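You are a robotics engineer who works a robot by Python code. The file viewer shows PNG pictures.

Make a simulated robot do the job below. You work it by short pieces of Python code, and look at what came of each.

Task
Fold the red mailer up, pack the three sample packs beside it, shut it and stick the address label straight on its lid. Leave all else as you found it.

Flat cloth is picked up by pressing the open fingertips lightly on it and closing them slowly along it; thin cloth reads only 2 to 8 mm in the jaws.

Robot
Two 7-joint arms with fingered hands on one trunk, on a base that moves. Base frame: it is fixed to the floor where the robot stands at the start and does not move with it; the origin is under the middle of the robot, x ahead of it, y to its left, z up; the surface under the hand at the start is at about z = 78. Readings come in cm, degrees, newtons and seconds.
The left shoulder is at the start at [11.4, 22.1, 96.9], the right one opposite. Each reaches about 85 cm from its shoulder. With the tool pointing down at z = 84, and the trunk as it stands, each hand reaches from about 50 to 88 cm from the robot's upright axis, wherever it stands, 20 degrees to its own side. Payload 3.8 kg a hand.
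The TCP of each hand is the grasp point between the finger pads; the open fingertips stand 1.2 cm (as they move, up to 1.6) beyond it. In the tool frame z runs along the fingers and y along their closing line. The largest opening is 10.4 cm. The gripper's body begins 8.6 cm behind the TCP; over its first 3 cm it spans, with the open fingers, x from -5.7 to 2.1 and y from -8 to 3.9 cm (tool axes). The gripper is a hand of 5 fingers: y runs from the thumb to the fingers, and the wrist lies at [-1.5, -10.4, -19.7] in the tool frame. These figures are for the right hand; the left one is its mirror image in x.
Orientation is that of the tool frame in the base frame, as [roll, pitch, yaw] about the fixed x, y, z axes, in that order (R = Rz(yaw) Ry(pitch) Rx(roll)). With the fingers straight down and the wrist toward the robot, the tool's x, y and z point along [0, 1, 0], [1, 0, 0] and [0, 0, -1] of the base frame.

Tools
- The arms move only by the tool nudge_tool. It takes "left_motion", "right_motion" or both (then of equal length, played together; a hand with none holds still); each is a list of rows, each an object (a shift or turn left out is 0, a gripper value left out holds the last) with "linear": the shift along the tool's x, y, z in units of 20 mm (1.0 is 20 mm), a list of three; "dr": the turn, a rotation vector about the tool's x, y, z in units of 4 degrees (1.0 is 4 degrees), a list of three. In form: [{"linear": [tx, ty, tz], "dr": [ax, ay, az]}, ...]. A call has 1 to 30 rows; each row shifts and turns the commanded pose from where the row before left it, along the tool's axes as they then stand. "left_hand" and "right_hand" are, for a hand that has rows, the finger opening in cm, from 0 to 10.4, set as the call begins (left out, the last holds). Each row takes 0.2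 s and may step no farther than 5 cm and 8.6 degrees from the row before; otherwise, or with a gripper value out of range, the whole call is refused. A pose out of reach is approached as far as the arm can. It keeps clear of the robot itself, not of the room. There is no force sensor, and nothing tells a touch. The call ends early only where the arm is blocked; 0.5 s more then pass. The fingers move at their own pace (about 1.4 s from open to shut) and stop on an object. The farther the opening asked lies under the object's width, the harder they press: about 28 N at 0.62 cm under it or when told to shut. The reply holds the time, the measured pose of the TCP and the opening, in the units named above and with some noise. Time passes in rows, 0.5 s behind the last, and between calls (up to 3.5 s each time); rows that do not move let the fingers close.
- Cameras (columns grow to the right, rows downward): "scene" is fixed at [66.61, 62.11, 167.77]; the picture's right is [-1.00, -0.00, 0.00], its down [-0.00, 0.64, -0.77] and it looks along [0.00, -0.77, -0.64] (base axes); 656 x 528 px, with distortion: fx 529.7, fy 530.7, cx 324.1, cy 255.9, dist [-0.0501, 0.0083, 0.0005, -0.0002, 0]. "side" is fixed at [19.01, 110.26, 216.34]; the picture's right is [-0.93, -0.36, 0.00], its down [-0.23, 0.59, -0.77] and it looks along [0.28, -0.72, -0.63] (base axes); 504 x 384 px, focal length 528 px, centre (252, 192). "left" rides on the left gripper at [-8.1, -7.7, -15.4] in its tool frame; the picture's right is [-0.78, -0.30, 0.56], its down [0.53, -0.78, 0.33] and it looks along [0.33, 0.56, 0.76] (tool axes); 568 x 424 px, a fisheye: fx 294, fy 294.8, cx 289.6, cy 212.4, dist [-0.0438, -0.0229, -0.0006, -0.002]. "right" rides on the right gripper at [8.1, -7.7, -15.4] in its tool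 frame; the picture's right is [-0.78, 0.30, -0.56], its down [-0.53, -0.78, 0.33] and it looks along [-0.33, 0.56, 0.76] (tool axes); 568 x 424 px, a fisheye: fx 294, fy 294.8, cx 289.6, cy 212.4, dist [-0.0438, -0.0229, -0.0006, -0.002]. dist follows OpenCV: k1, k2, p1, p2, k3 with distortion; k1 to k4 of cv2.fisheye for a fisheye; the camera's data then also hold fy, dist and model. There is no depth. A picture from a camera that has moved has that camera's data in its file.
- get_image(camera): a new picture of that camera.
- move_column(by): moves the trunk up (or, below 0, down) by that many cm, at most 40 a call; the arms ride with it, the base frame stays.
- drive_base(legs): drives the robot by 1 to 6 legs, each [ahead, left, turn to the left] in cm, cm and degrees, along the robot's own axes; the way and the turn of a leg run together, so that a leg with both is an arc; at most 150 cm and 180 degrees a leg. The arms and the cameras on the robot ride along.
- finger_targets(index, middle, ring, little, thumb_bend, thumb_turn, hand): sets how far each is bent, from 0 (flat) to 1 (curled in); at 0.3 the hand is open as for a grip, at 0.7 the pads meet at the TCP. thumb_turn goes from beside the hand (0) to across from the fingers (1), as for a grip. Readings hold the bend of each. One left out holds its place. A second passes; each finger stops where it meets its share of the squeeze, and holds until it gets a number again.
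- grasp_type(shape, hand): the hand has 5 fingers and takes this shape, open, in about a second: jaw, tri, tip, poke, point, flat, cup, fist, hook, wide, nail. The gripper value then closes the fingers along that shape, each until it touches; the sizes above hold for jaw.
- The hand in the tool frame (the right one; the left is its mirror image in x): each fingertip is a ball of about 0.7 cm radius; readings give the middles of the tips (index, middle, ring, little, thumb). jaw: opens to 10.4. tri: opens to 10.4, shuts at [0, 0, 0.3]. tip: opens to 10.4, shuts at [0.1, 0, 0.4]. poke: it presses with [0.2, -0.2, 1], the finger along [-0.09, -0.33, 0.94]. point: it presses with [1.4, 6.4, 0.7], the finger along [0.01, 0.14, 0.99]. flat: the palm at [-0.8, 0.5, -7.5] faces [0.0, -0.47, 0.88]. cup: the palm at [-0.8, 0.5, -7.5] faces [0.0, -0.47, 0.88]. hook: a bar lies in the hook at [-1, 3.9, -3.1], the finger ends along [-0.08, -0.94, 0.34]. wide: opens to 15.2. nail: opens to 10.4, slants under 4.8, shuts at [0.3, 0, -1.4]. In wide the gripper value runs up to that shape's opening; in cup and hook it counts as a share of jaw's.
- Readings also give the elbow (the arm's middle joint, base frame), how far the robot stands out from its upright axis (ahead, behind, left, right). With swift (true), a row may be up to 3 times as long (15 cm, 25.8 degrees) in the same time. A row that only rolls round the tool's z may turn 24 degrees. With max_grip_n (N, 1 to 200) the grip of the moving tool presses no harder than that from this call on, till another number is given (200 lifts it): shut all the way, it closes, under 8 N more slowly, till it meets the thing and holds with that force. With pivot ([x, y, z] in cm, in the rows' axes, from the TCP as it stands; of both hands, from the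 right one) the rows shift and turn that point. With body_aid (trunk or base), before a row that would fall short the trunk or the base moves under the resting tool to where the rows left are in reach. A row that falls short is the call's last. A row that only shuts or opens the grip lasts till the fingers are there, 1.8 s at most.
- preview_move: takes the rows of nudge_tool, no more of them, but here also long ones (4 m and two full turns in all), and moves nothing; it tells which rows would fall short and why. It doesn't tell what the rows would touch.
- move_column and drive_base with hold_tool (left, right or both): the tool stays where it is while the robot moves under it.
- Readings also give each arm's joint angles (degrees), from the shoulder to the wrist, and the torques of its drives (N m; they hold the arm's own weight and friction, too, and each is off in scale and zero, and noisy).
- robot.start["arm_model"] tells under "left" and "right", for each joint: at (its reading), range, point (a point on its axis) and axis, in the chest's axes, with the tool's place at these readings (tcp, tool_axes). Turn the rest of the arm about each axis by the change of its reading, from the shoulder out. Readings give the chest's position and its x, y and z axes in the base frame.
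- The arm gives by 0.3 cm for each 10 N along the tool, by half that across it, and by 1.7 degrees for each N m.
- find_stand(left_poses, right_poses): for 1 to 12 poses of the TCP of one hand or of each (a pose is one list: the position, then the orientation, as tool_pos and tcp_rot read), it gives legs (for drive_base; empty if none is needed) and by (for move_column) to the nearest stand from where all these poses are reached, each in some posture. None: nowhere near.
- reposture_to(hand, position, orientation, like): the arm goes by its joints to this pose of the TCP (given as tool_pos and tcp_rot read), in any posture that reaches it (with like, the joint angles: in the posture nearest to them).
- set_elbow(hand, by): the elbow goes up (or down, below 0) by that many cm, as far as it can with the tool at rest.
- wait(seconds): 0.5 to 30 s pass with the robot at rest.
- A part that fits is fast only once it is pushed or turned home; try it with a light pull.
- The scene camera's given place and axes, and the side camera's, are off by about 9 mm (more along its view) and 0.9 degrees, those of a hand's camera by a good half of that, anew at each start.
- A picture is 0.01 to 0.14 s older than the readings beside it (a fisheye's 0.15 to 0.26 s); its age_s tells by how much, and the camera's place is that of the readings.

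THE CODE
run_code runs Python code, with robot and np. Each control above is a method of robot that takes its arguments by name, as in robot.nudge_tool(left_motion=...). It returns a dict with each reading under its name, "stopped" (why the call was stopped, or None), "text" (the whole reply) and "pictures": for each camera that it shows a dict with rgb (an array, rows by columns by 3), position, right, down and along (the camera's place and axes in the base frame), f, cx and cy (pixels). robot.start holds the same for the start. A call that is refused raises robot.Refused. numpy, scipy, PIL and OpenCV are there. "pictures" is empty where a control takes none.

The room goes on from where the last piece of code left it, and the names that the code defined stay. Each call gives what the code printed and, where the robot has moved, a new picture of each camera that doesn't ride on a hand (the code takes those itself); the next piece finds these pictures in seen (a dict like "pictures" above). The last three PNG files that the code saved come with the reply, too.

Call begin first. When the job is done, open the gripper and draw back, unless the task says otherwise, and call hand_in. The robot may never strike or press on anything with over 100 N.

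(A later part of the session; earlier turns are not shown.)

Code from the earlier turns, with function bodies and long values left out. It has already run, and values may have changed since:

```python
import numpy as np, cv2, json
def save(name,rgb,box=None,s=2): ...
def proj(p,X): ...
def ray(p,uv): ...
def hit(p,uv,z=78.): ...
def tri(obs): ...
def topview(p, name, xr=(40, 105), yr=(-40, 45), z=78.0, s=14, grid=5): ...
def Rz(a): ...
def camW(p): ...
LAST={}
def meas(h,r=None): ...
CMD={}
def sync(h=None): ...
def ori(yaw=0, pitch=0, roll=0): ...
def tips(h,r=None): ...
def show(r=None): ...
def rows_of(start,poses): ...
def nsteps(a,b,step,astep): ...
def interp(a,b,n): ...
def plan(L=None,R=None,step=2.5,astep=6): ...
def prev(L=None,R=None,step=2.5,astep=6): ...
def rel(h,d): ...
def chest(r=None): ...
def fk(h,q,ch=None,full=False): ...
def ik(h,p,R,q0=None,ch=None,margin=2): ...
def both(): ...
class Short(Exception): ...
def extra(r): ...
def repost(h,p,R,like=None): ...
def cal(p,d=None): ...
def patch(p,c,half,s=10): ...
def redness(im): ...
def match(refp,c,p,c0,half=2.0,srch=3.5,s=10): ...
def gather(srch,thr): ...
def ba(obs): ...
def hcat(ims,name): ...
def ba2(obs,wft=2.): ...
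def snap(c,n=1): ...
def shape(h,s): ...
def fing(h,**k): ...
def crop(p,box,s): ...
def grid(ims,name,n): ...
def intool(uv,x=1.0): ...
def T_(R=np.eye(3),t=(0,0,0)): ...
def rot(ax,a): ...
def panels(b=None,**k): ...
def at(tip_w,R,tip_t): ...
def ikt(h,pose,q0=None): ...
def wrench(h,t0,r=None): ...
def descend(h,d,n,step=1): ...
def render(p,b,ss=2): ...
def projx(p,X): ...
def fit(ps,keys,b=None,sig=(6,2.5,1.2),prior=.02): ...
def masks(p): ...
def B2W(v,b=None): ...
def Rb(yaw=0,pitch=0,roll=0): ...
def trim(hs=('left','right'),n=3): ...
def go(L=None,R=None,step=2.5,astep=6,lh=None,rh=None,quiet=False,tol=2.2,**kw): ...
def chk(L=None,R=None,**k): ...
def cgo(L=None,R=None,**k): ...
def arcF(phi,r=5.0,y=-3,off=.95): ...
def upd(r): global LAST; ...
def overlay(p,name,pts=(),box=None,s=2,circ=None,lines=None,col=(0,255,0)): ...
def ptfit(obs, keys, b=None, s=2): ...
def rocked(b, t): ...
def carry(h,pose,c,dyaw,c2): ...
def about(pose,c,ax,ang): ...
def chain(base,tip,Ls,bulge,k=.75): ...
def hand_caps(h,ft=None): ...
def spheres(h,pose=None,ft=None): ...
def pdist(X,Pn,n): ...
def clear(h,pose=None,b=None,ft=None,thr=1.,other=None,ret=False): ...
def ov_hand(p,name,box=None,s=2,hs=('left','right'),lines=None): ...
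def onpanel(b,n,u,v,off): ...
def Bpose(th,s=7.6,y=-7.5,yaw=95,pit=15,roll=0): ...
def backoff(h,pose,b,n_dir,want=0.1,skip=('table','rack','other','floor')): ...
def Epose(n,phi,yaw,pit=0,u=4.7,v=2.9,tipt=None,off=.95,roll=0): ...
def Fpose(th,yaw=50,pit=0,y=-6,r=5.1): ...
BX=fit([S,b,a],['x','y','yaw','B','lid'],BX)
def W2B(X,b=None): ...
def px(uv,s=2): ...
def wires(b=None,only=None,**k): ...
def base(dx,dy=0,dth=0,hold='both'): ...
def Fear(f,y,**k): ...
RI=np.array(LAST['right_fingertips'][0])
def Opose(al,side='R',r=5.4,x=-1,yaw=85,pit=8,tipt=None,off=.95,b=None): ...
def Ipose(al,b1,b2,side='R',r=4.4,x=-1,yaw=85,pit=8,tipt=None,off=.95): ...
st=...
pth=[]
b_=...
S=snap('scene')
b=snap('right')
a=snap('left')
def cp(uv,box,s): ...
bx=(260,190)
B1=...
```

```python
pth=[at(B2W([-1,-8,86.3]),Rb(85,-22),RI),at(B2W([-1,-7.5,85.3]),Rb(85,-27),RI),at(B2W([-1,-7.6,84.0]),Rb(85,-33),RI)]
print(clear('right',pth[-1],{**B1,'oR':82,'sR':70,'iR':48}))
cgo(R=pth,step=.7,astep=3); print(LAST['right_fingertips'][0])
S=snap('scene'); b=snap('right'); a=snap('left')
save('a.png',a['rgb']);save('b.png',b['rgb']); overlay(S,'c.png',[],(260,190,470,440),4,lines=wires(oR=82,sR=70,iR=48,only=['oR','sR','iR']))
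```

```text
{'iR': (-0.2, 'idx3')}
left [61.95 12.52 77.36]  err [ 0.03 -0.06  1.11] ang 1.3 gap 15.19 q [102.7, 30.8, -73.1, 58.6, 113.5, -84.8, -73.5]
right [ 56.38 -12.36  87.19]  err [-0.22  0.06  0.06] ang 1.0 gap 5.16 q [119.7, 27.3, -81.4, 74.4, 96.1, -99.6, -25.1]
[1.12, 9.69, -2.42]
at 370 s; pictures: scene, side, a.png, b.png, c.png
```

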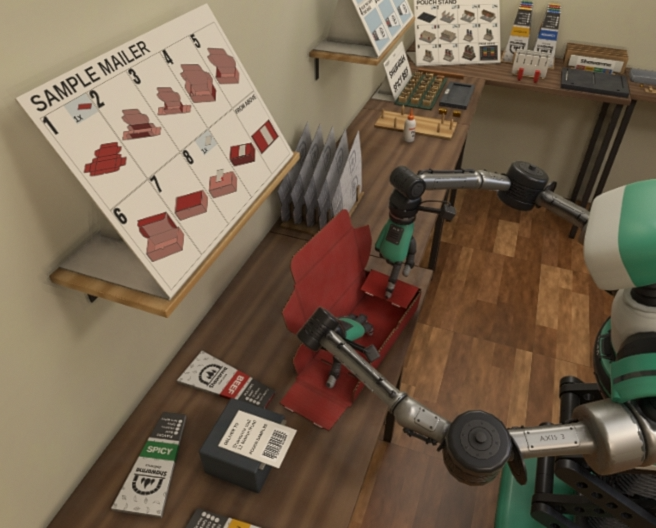

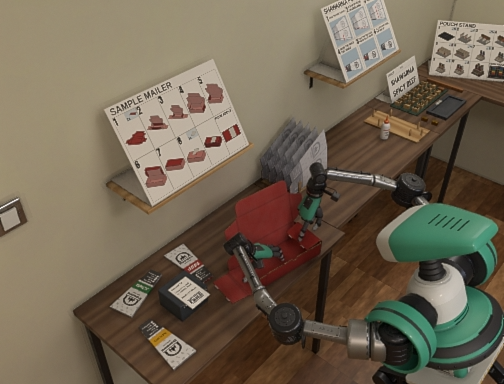

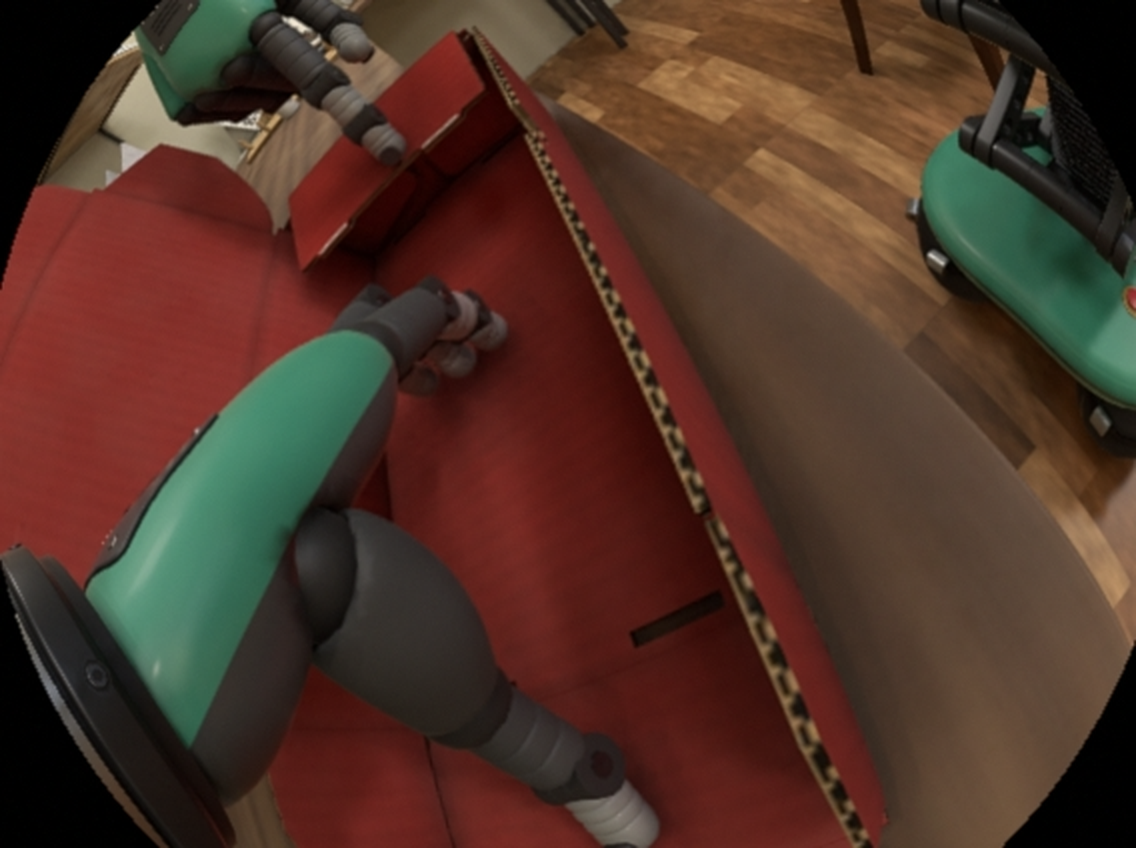

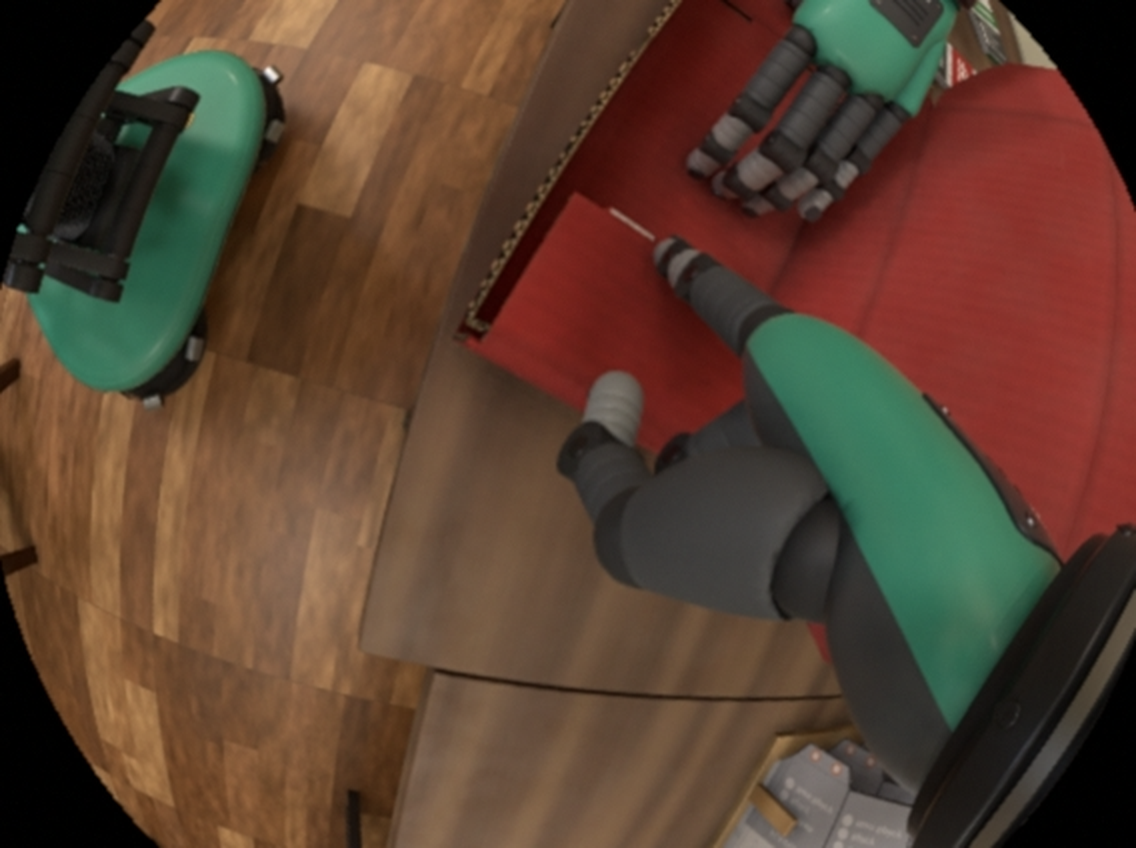

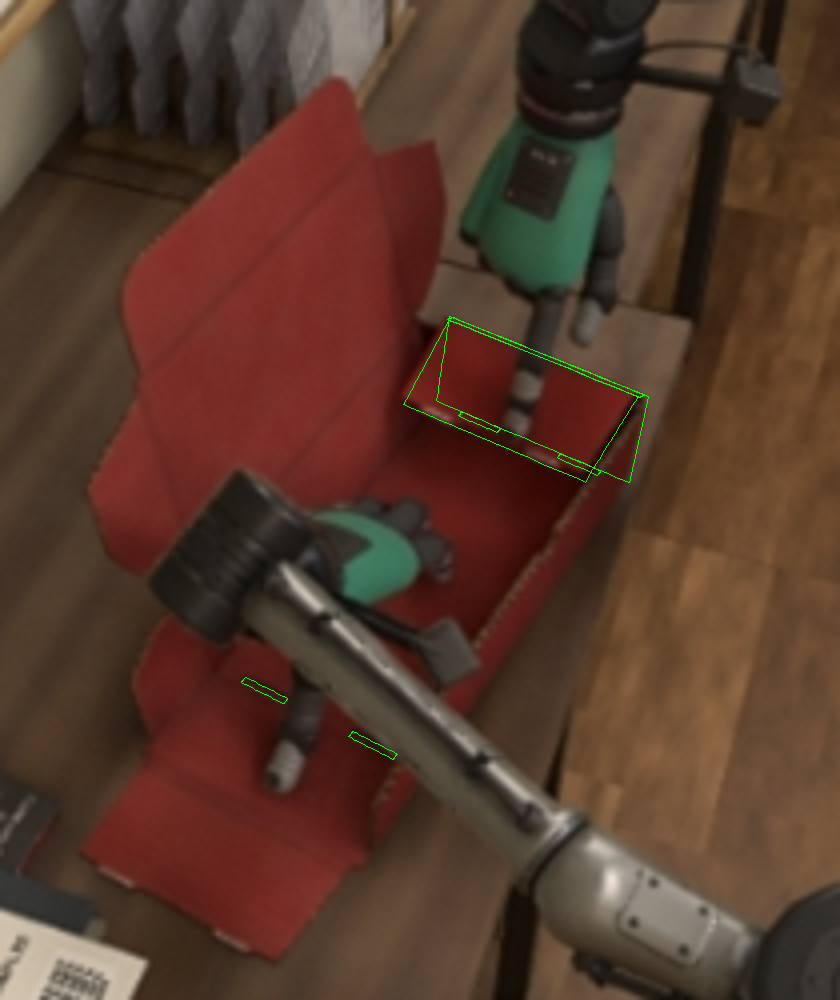

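```python
pth=[at(B2W([-1,-7.9,83.0]),Rb(85,-35),RI),at(B2W([-1,-8.4,82.1]),Rb(85,-37),RI)]
cgo(R=pth,step=.6,astep=3); print(LAST['right_fingertips'][0])
S=snap('scene'); b=snap('right'); a=snap('left')
hcat([overlay(a,None,[],(100,0,330,200),3),overlay(S,None,[],(340,230,450,340),5.4,lines=wires(oR=82,sR=80,iR=63,only=['oR','sR','iR']))],'a.png')
go(R=[at(B2W([-1,-7.6,84.5]),Rb(85,-33),RI),at(B2W([-1,-8.5,87.5]),Rb(85,-22),RI),at(B2W([-1,-11,90.5]),Rb(85,-10),RI),at(B2W([-1,-16,92.5]),Rb(85,0),RI),at(B2W([-1,-21,93]),Rb(85,0),RI)],step=1.2,quiet=True)
upd(robot.wait(seconds=1))
S=snap('scene'); b=snap('right'); a=snap('left')
save('b.png',b['rgb']); hcat([overlay(a,None,[],(100,0,330,200),3),overlay(S,None,[],(340,230,450,340),5.4)],'c.png')
```

```text
left [61.96 12.55 77.39]  err [ 0.04 -0.02  1.14] ang 1.5 gap 15.18 q [102.7, 30.9, -73.1, 58.6, 113.5, -84.7, -73.5]
right [ 56.27 -12.87  86.01]  err [-0.24  0.1   0.13] ang 1.0 gap 5.75 q [119.3, 26.0, -83.2, 73.7, 94.5, -101.2, -25.1]
[0.62, 10.2, -3.24]
at 377 s; pictures: scene, side, a.png, b.png, c.png
```

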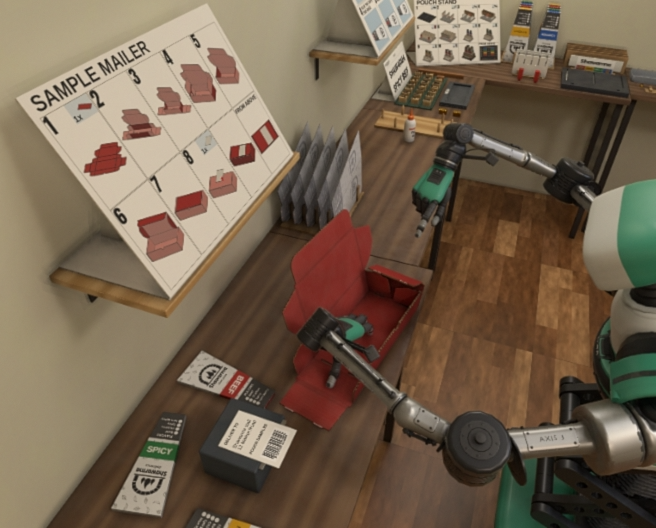

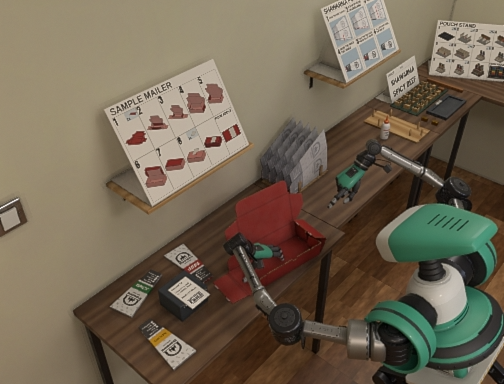

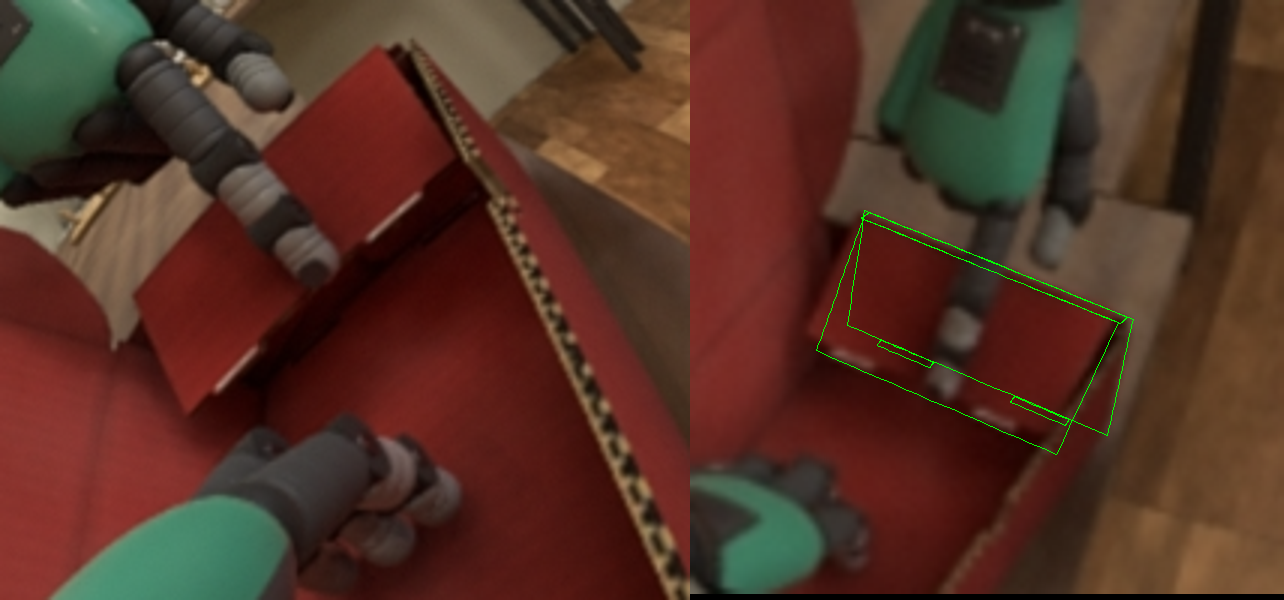

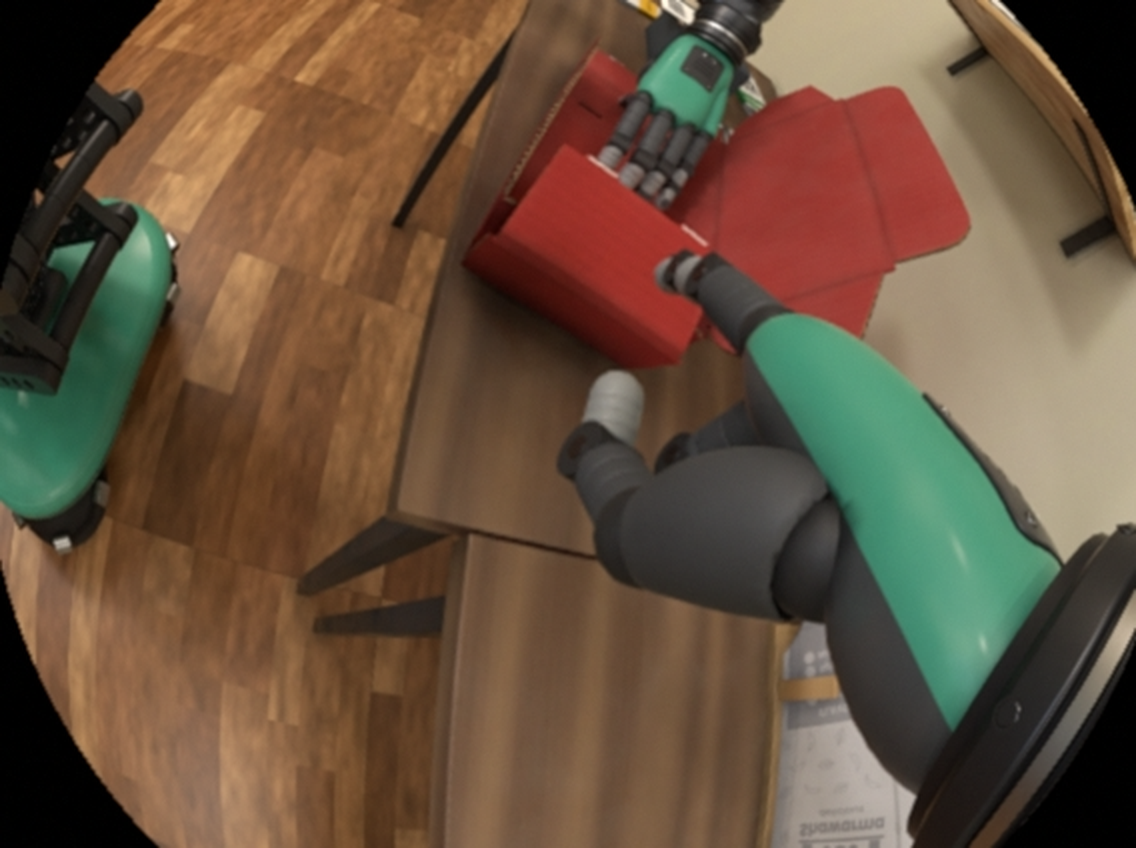

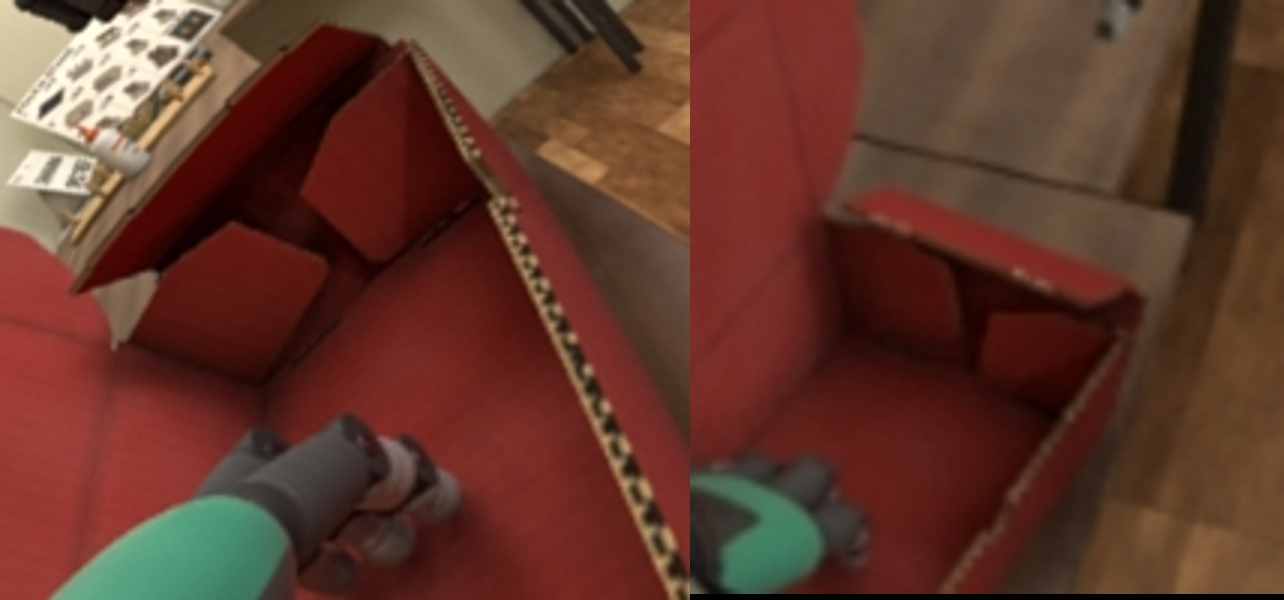

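```python
obs=[(b,(564,145),'iR',('v',1)),(b,(497,233),'sR',('v',1)),(b,(677,364),'sR',('v',3)),(a,cp((78,292),(100,0),3),'iR',('v',2)),(a,cp((325,24),(100,0),3),'iR',('v',1)),(S,cp((1088-690,304),(340,230),5.4),'iR',('v',1)),(S,cp((845-690,208),(340,230),5.4),'iR',('v',2))]
obs=[o for o in obs if o[2]=='iR']+[(b,(490,232),'oR',('v',1)),(b,(677,364),'oR',('v',2))]
BX=ptfit(obs,['oR','sR','iR'],{**BX,'oR':62,'sR':45,'iR':40})
overlay(b,'b.png',[],lines=wires())
shape('right','jaw'); go(R=CMD['right'],rh=6.5,quiet=True); upd(robot.wait(seconds=1.2)); print(LAST['right_fingertips'])
```

```text
{'oR': 65.41, 'sR': -0.49, 'iR': 89.06} [-2.   0.8 -2.3  1.4  1.  -2.3  0.8  1.  -0.2  0.1 -1.6  0.4  1.  -0.9]
[[0.6, 3.94, 0.37], [-1.12, 3.94, 0.47], [-2.78, 4.08, 0.02], [-4.39, 4.23, -1.22], [-0.07, -3.97, 0.32]]
at 381 s; pictures: scene, side, b.png
```

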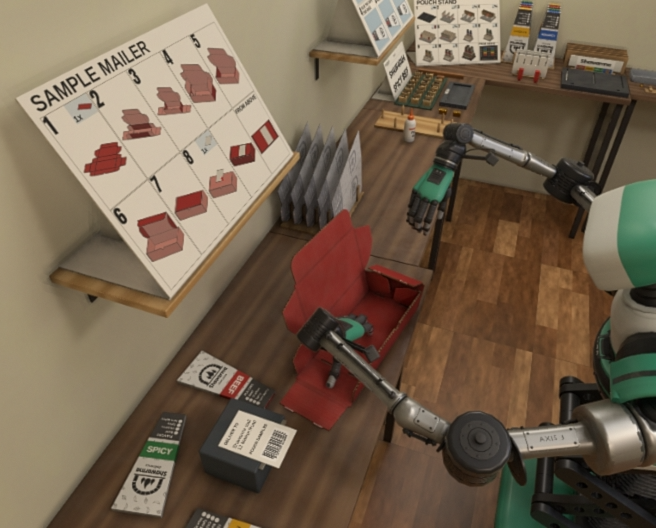

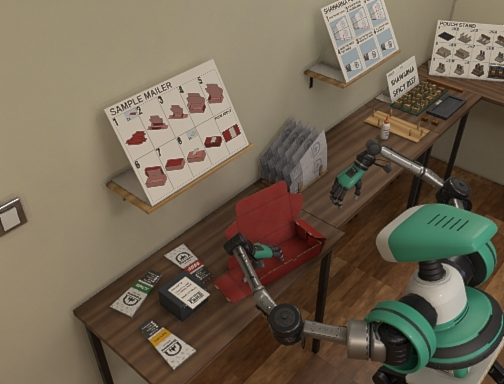

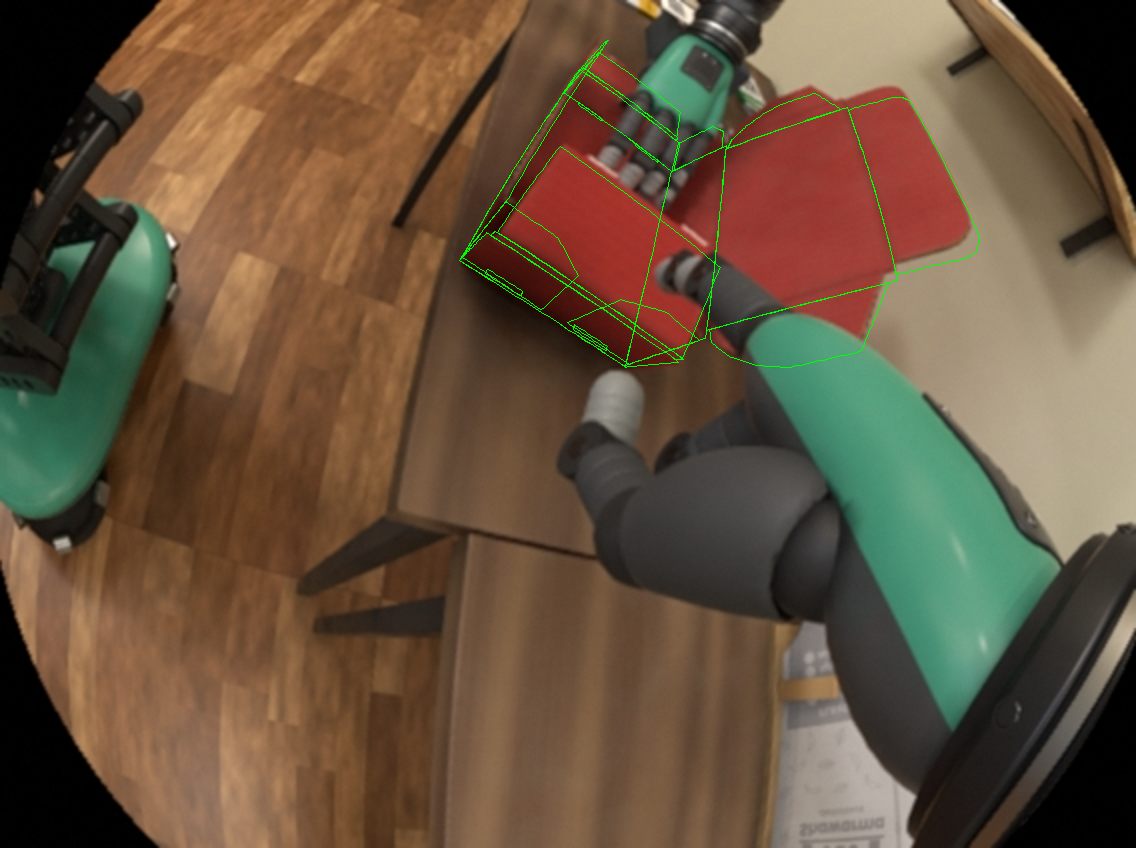

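```python
def Jpose(side,fy,fz,pit,D,x0=-1.2):
    # finger-tip middle at (inside distance fy, height fz) from the side crease; jaw with tip distance D
    s=1 if side=='L' else -1
    return at(B2W([x0,s*(12.6-fy),78.13+fz]),Rb(-90*s,pit),[0,D/2,.4])
st=[(-2,13,42),(0.6,10.4,44),(0.9,9.3,44),(3,8.3,35),(5,7.2,22),(5.3,5.8,13)]
bs=[{},{},{},dict(oR=78,sR=40,iR=52),dict(oR=85,sR=45,iR=50),dict(oR=86,sR=55,iR=58)]
pth=[Jpose('R',*s_,7.9) for s_ in st]
for p_,k in zip(pth,bs): print(clear('right',p_,{**BX,**k}),np.round(ik('right',*p_)[0]))
pre=[(pth[0][0]+[0,-3,4],Rb(90,25))]
chk(R=pre+pth)
go(R=pre+pth[:1],quiet=True); go(R=pth[1:],step=.7,astep=3); print(LAST['right_fingertips'])
def look3(lines=None,name='c.png'):
    global S,a,b
    S=snap('scene'); b=snap('right'); a=snap('left')
    overlay(a,'a.png',lines=lines); overlay(b,'b.png',lines=lines); overlay(S,name,[],(260,190,470,440),4,lines=lines)
look3()
```

```text
{} [ 80.  59. -50.  94. 142. -56. -66.]
{'iR': (0.9, 'mid3')} [ 76.  55. -49.  94. 140. -53. -68.]
{'iR': (-0.2, 'mid3')} [ 74.  54. -49.  93. 140. -52. -70.]
{'iR': (-0.4, 'mid3')} [ 83.  53. -56.  94. 130. -53. -59.]
{'iR': (-0.8, 'mid3')} [ 94.  48. -64.  92. 118. -58. -46.]
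{'iR': (-0.4, 'mid3')} [ 99.  45. -68.  90. 111. -63. -39.]
left [61.98 12.53 77.39]  err [ 0.06 -0.05  1.14] ang 1.6 gap 15.18 q [103.0, 31.0, -73.0, 58.9, 113.6, -84.9, -73.3]
right [57.29 -6.67 83.49]  err [ 0.03 -0.05  0.06] ang 0.4 gap 6.68 q [104.5, 46.3, -74.8, 90.8, 115.6, -59.5, -41.0]
[[0.6, 3.94, 0.37], [-0.91, 4.0, 0.38], [-2.78, 4.08, 0.02], [-4.39, 4.23, -1.22], [-0.07, -3.97, 0.32]]
at 387 s; pictures: scene, side, a.png, b.png, c.png
```

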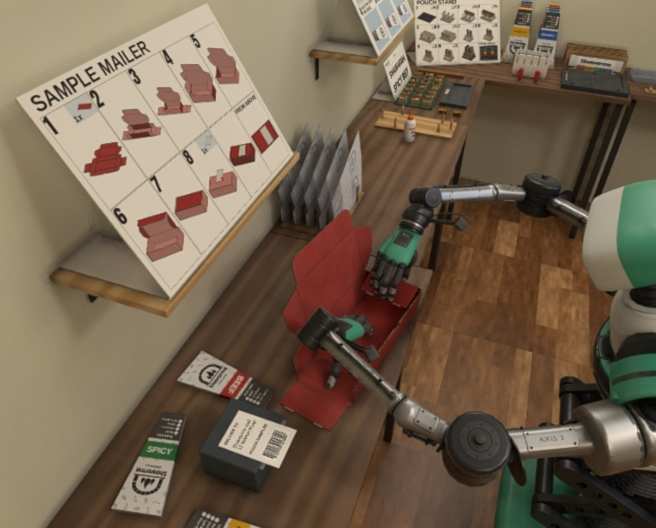

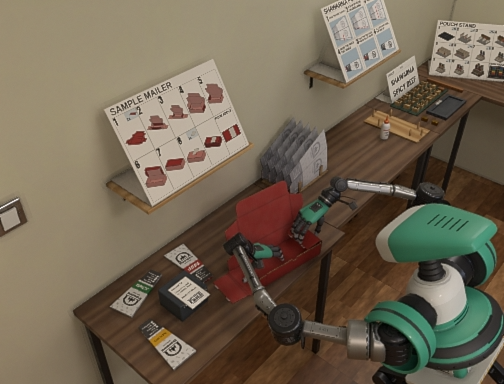

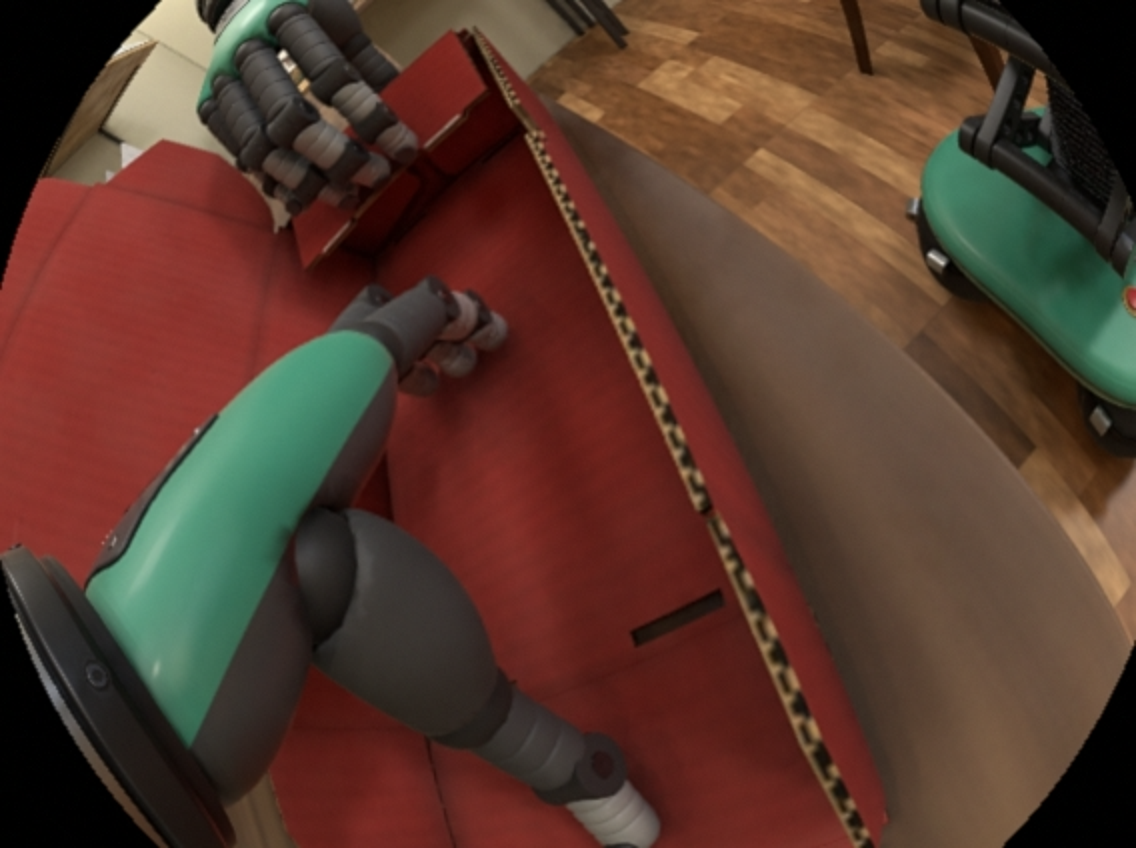

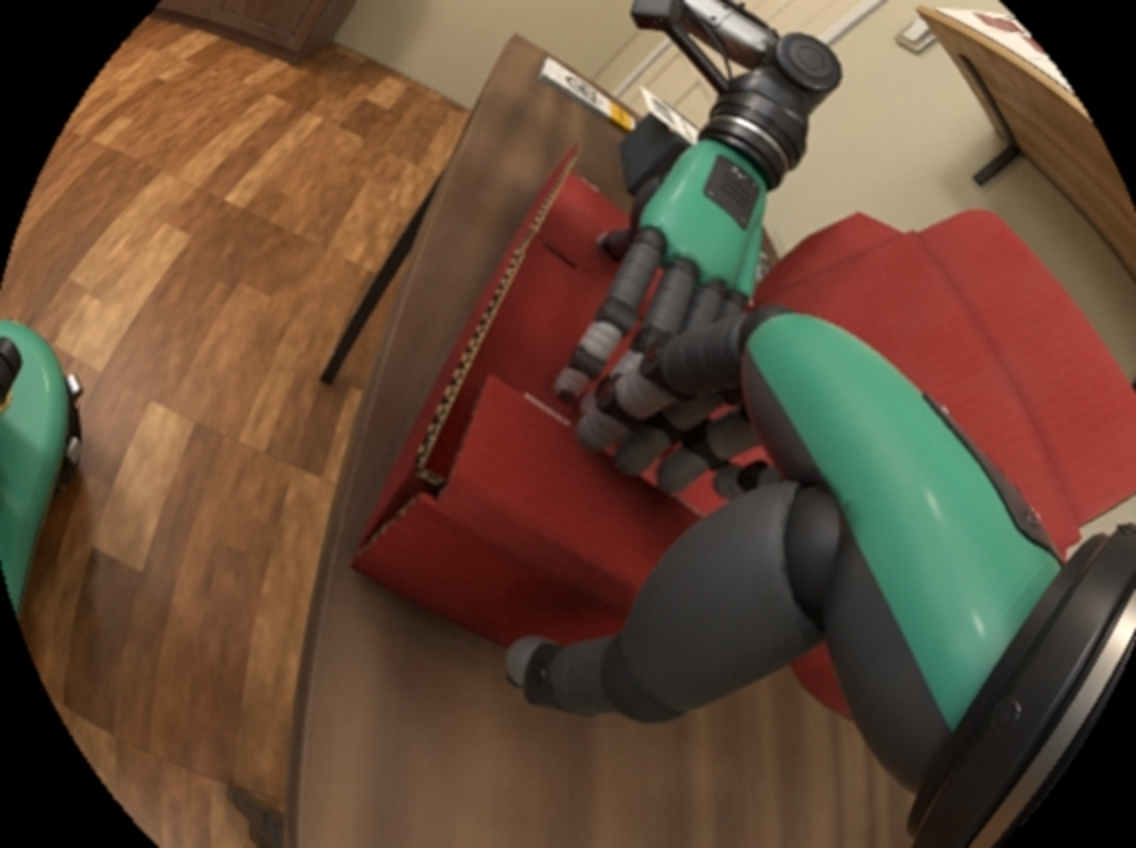

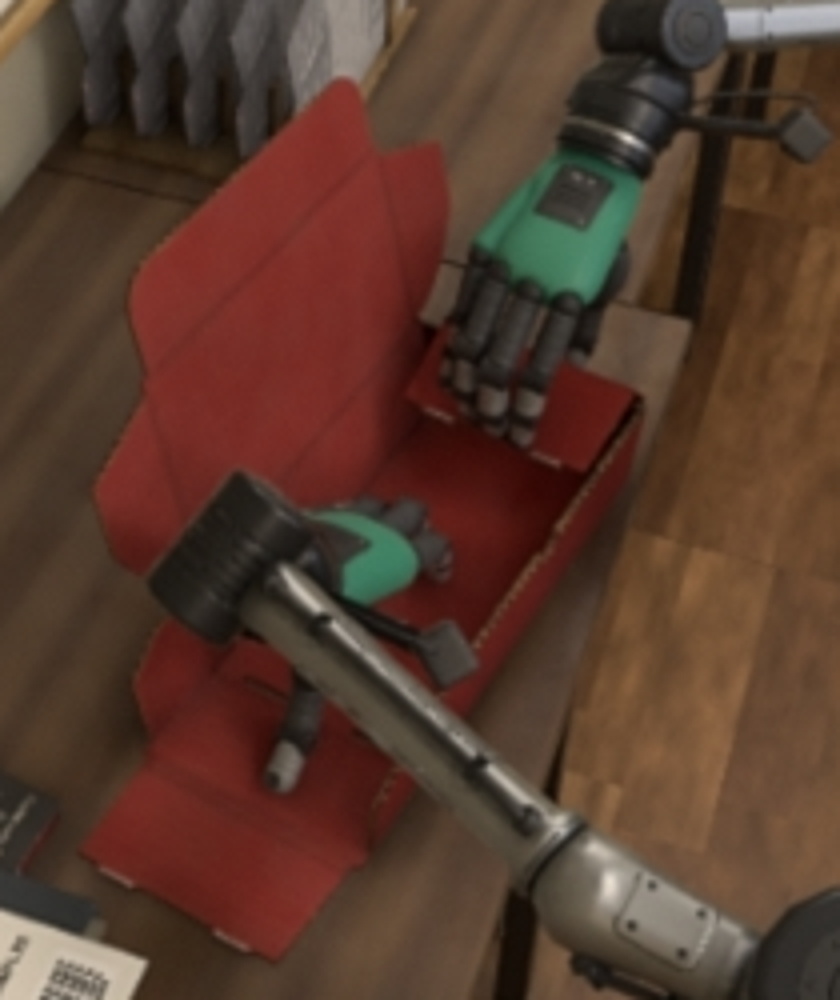

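```python
show()
print(BX)
look3(False)
import inspect
```

```text
left [61.98 12.53 77.39]  err [ 0.06 -0.05  1.14] ang 1.6 gap 15.18 q [103.0, 31.0, -73.0, 58.9, 113.6, -84.9, -73.3]
right [57.29 -6.67 83.49]  err [ 0.03 -0.05  0.06] ang 0.4 gap 6.68 q [104.5, 46.3, -74.8, 90.8, 115.6, -59.5, -41.0]
{'x': 60.7, 'y': 4.15, 'yaw': -11.6, 'z': 78.13, 'pitch': 0, 'roll': 0, 'F': 90, 'B': 76, 'lid': -4, 'tuck': 0, 'wL': 0, 'wR': 9.52, 'eFL': 0, 'eFR': 88, 'eBL': 0, 'eBR': 78, 'oL': 0, 'oR': 65.41, 'sL': 0, 'sR': -0.49, 'iL': 0, 'iR': 89.06}
at 387 s; pictures: a.png, b.png, c.png
```

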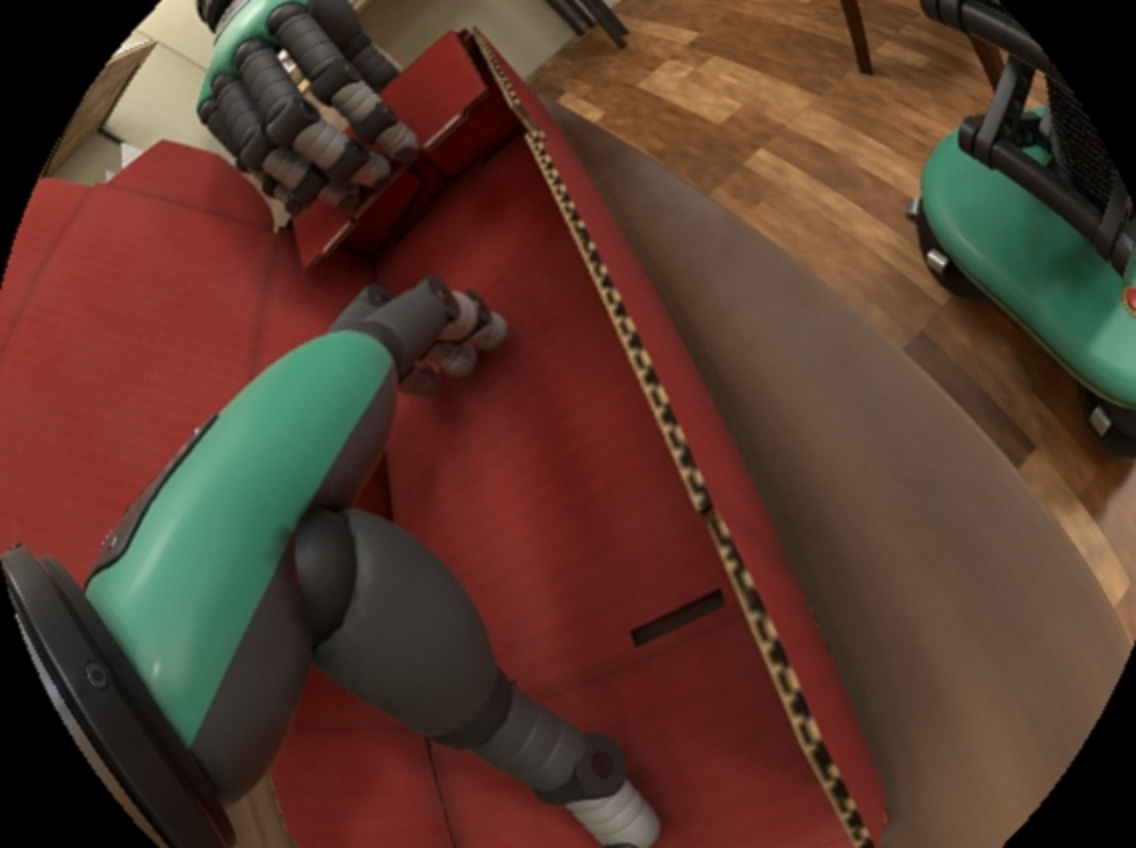

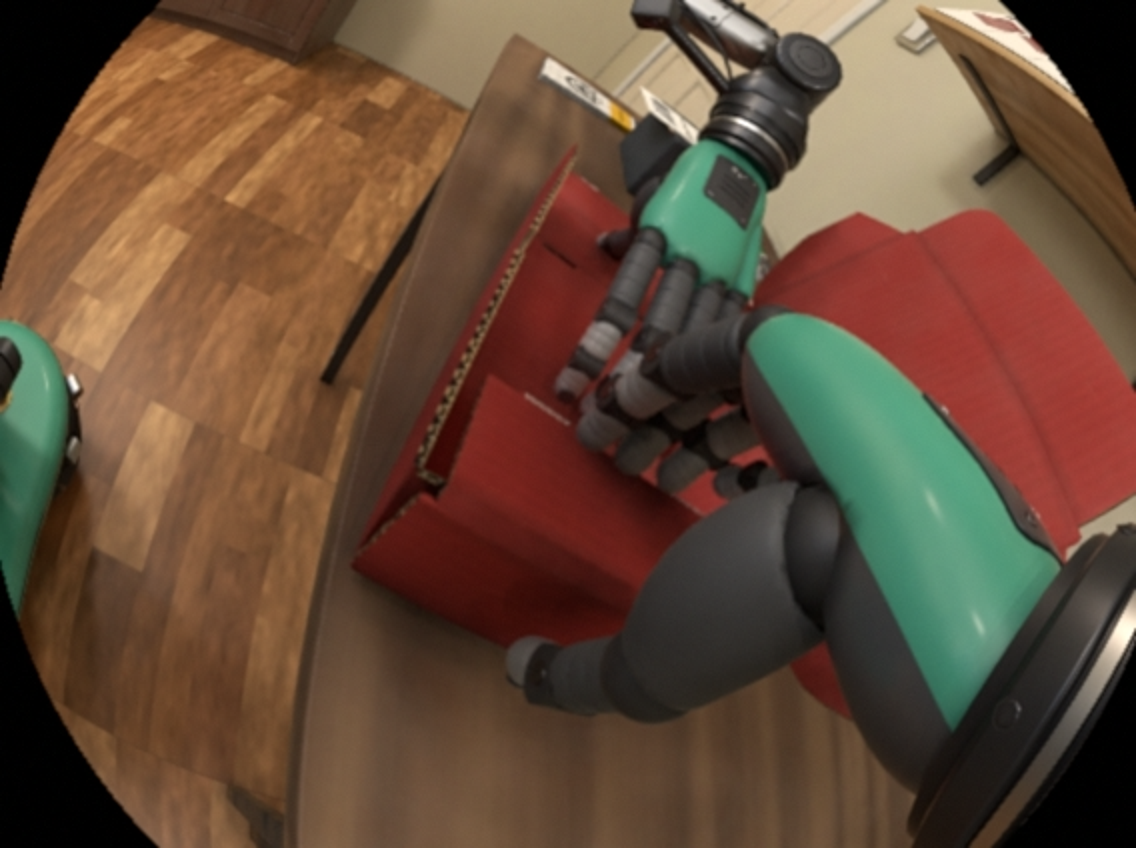

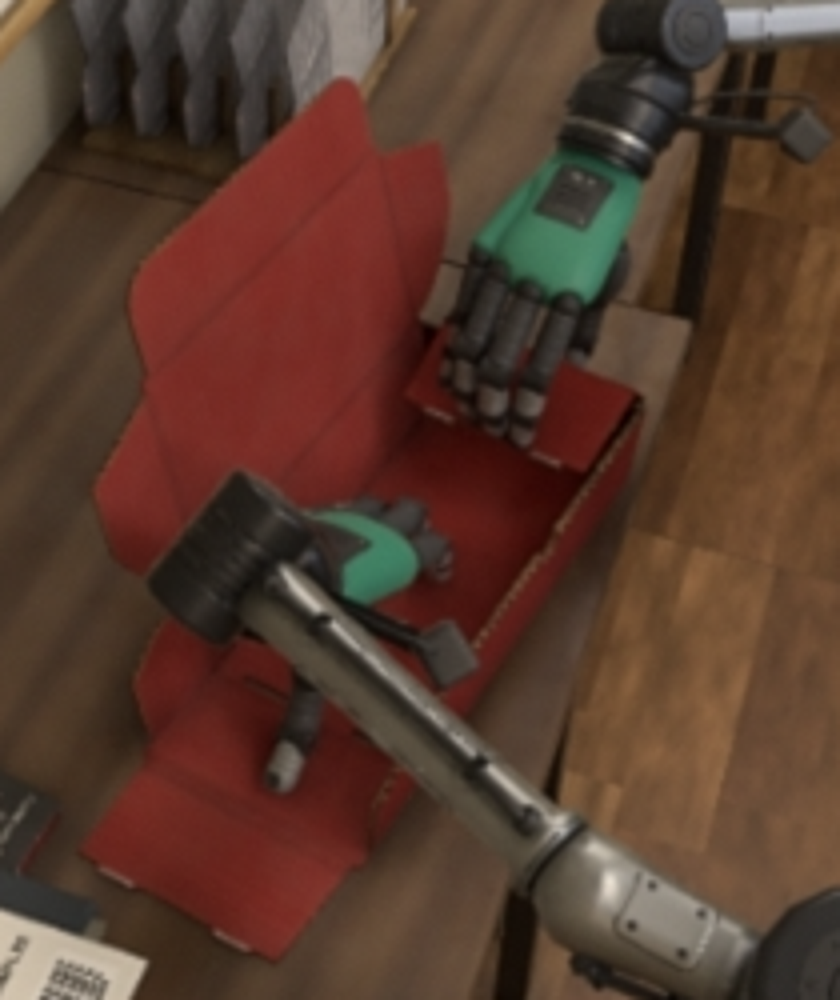

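```python
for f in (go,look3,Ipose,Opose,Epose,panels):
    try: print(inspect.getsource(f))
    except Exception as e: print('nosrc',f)
go(R=Jpose('R',4.8,4.6,7,6.0),step=.6,astep=3,quiet=True)
go(R=CMD['right'],rh=4.6,quiet=True)
robot.wait(seconds=.6)
show()
print(W2B(tips('right')))
look3(False)
```

```text
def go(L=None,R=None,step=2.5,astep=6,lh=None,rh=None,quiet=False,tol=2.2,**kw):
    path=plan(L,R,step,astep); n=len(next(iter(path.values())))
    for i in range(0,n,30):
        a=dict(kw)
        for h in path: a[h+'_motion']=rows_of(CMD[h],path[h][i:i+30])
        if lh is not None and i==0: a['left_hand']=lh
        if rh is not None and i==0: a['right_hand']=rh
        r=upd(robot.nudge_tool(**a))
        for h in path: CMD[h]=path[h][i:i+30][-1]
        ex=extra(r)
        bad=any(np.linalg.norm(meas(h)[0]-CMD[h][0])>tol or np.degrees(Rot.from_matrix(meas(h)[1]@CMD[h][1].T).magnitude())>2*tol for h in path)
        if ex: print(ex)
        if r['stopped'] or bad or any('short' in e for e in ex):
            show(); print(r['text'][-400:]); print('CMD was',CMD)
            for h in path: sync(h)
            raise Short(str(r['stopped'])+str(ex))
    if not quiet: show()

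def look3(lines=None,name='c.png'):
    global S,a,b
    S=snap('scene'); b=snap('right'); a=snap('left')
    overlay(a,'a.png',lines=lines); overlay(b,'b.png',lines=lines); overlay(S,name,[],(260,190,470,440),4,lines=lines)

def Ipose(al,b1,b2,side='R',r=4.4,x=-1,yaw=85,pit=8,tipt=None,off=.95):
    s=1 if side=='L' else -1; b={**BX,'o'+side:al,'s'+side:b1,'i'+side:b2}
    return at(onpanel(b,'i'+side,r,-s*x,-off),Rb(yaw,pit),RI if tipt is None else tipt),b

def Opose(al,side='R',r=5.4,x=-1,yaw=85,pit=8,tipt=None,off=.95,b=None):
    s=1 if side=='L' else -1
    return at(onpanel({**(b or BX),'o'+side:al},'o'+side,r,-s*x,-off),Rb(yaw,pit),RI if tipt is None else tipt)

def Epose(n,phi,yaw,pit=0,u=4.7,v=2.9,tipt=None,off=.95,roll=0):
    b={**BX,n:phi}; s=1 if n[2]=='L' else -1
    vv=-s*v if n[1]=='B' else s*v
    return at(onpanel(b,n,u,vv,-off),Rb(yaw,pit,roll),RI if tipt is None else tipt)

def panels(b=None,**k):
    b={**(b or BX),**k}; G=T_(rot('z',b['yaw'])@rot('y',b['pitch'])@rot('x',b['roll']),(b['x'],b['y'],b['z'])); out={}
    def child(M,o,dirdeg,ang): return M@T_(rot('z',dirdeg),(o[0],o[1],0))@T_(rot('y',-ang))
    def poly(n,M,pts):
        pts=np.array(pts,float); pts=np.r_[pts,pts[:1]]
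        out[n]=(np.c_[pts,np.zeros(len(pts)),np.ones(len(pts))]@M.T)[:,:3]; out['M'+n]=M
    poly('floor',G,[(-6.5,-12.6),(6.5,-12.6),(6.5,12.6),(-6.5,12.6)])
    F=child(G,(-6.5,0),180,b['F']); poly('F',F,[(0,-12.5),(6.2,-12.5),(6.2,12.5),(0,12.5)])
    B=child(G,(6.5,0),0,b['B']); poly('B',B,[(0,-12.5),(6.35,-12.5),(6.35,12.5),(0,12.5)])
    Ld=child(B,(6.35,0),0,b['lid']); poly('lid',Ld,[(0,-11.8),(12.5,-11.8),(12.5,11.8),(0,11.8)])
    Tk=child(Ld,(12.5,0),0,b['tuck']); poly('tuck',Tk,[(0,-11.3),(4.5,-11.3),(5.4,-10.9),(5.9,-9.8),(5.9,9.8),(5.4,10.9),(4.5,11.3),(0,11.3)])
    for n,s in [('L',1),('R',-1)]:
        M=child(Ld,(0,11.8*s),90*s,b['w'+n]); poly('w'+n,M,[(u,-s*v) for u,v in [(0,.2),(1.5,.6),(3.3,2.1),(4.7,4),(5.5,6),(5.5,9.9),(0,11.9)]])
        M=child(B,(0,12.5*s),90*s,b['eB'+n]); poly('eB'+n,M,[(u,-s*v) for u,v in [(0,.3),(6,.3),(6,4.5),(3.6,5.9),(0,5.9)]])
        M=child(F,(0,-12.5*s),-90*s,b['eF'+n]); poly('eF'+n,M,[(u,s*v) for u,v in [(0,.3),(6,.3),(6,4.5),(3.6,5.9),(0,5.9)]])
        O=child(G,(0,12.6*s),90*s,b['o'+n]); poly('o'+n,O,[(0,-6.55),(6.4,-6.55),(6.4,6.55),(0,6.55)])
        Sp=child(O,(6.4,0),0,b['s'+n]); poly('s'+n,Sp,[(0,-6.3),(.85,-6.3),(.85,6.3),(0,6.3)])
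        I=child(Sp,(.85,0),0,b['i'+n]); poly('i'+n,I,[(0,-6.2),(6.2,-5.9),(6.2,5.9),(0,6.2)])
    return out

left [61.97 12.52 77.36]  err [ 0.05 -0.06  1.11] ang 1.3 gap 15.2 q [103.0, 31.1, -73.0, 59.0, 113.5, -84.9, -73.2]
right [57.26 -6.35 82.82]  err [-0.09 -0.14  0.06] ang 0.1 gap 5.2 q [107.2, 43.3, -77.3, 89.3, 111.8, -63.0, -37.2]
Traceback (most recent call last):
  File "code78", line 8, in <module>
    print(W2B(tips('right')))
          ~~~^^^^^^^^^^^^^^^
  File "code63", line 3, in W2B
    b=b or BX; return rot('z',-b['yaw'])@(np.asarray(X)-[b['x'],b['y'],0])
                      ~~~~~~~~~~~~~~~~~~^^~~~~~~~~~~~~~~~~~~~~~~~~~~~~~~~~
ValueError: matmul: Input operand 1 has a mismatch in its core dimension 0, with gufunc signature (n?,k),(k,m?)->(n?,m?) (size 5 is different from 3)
at 390 s; pictures: scene, side
```

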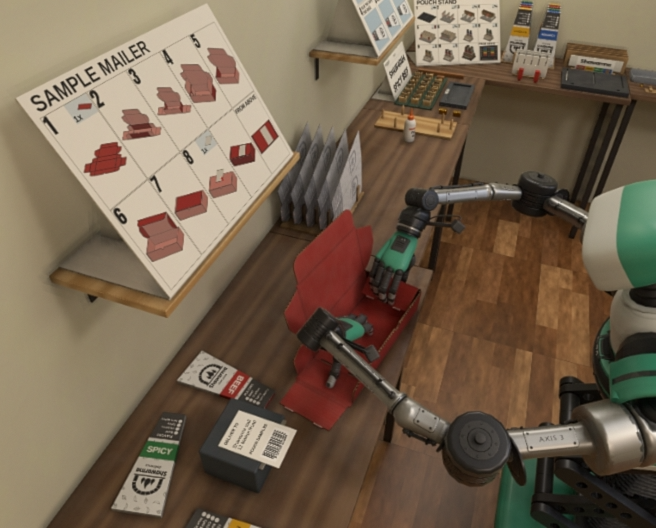

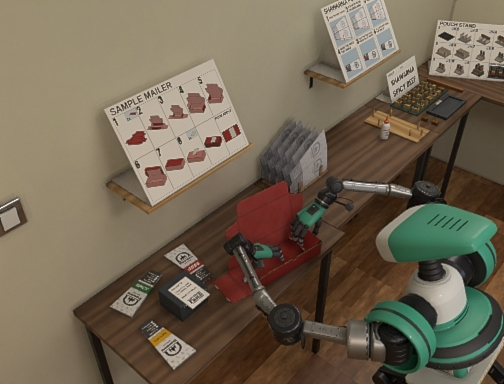

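```python
def tb(h): 
    return np.array([W2B(t) for t in tips(h)]).round(2)
print(tb('right'))
look3(False)
```

```text
[[ -1.89  -7.34  82.84]
 [ -0.11  -7.38  82.8 ]
 [  1.43  -7.67  83.19]
 [  3.01  -7.77  84.41]
 [ -1.25 -13.91  82.11]]
at 391 s; pictures: a.png, b.png, c.png
```

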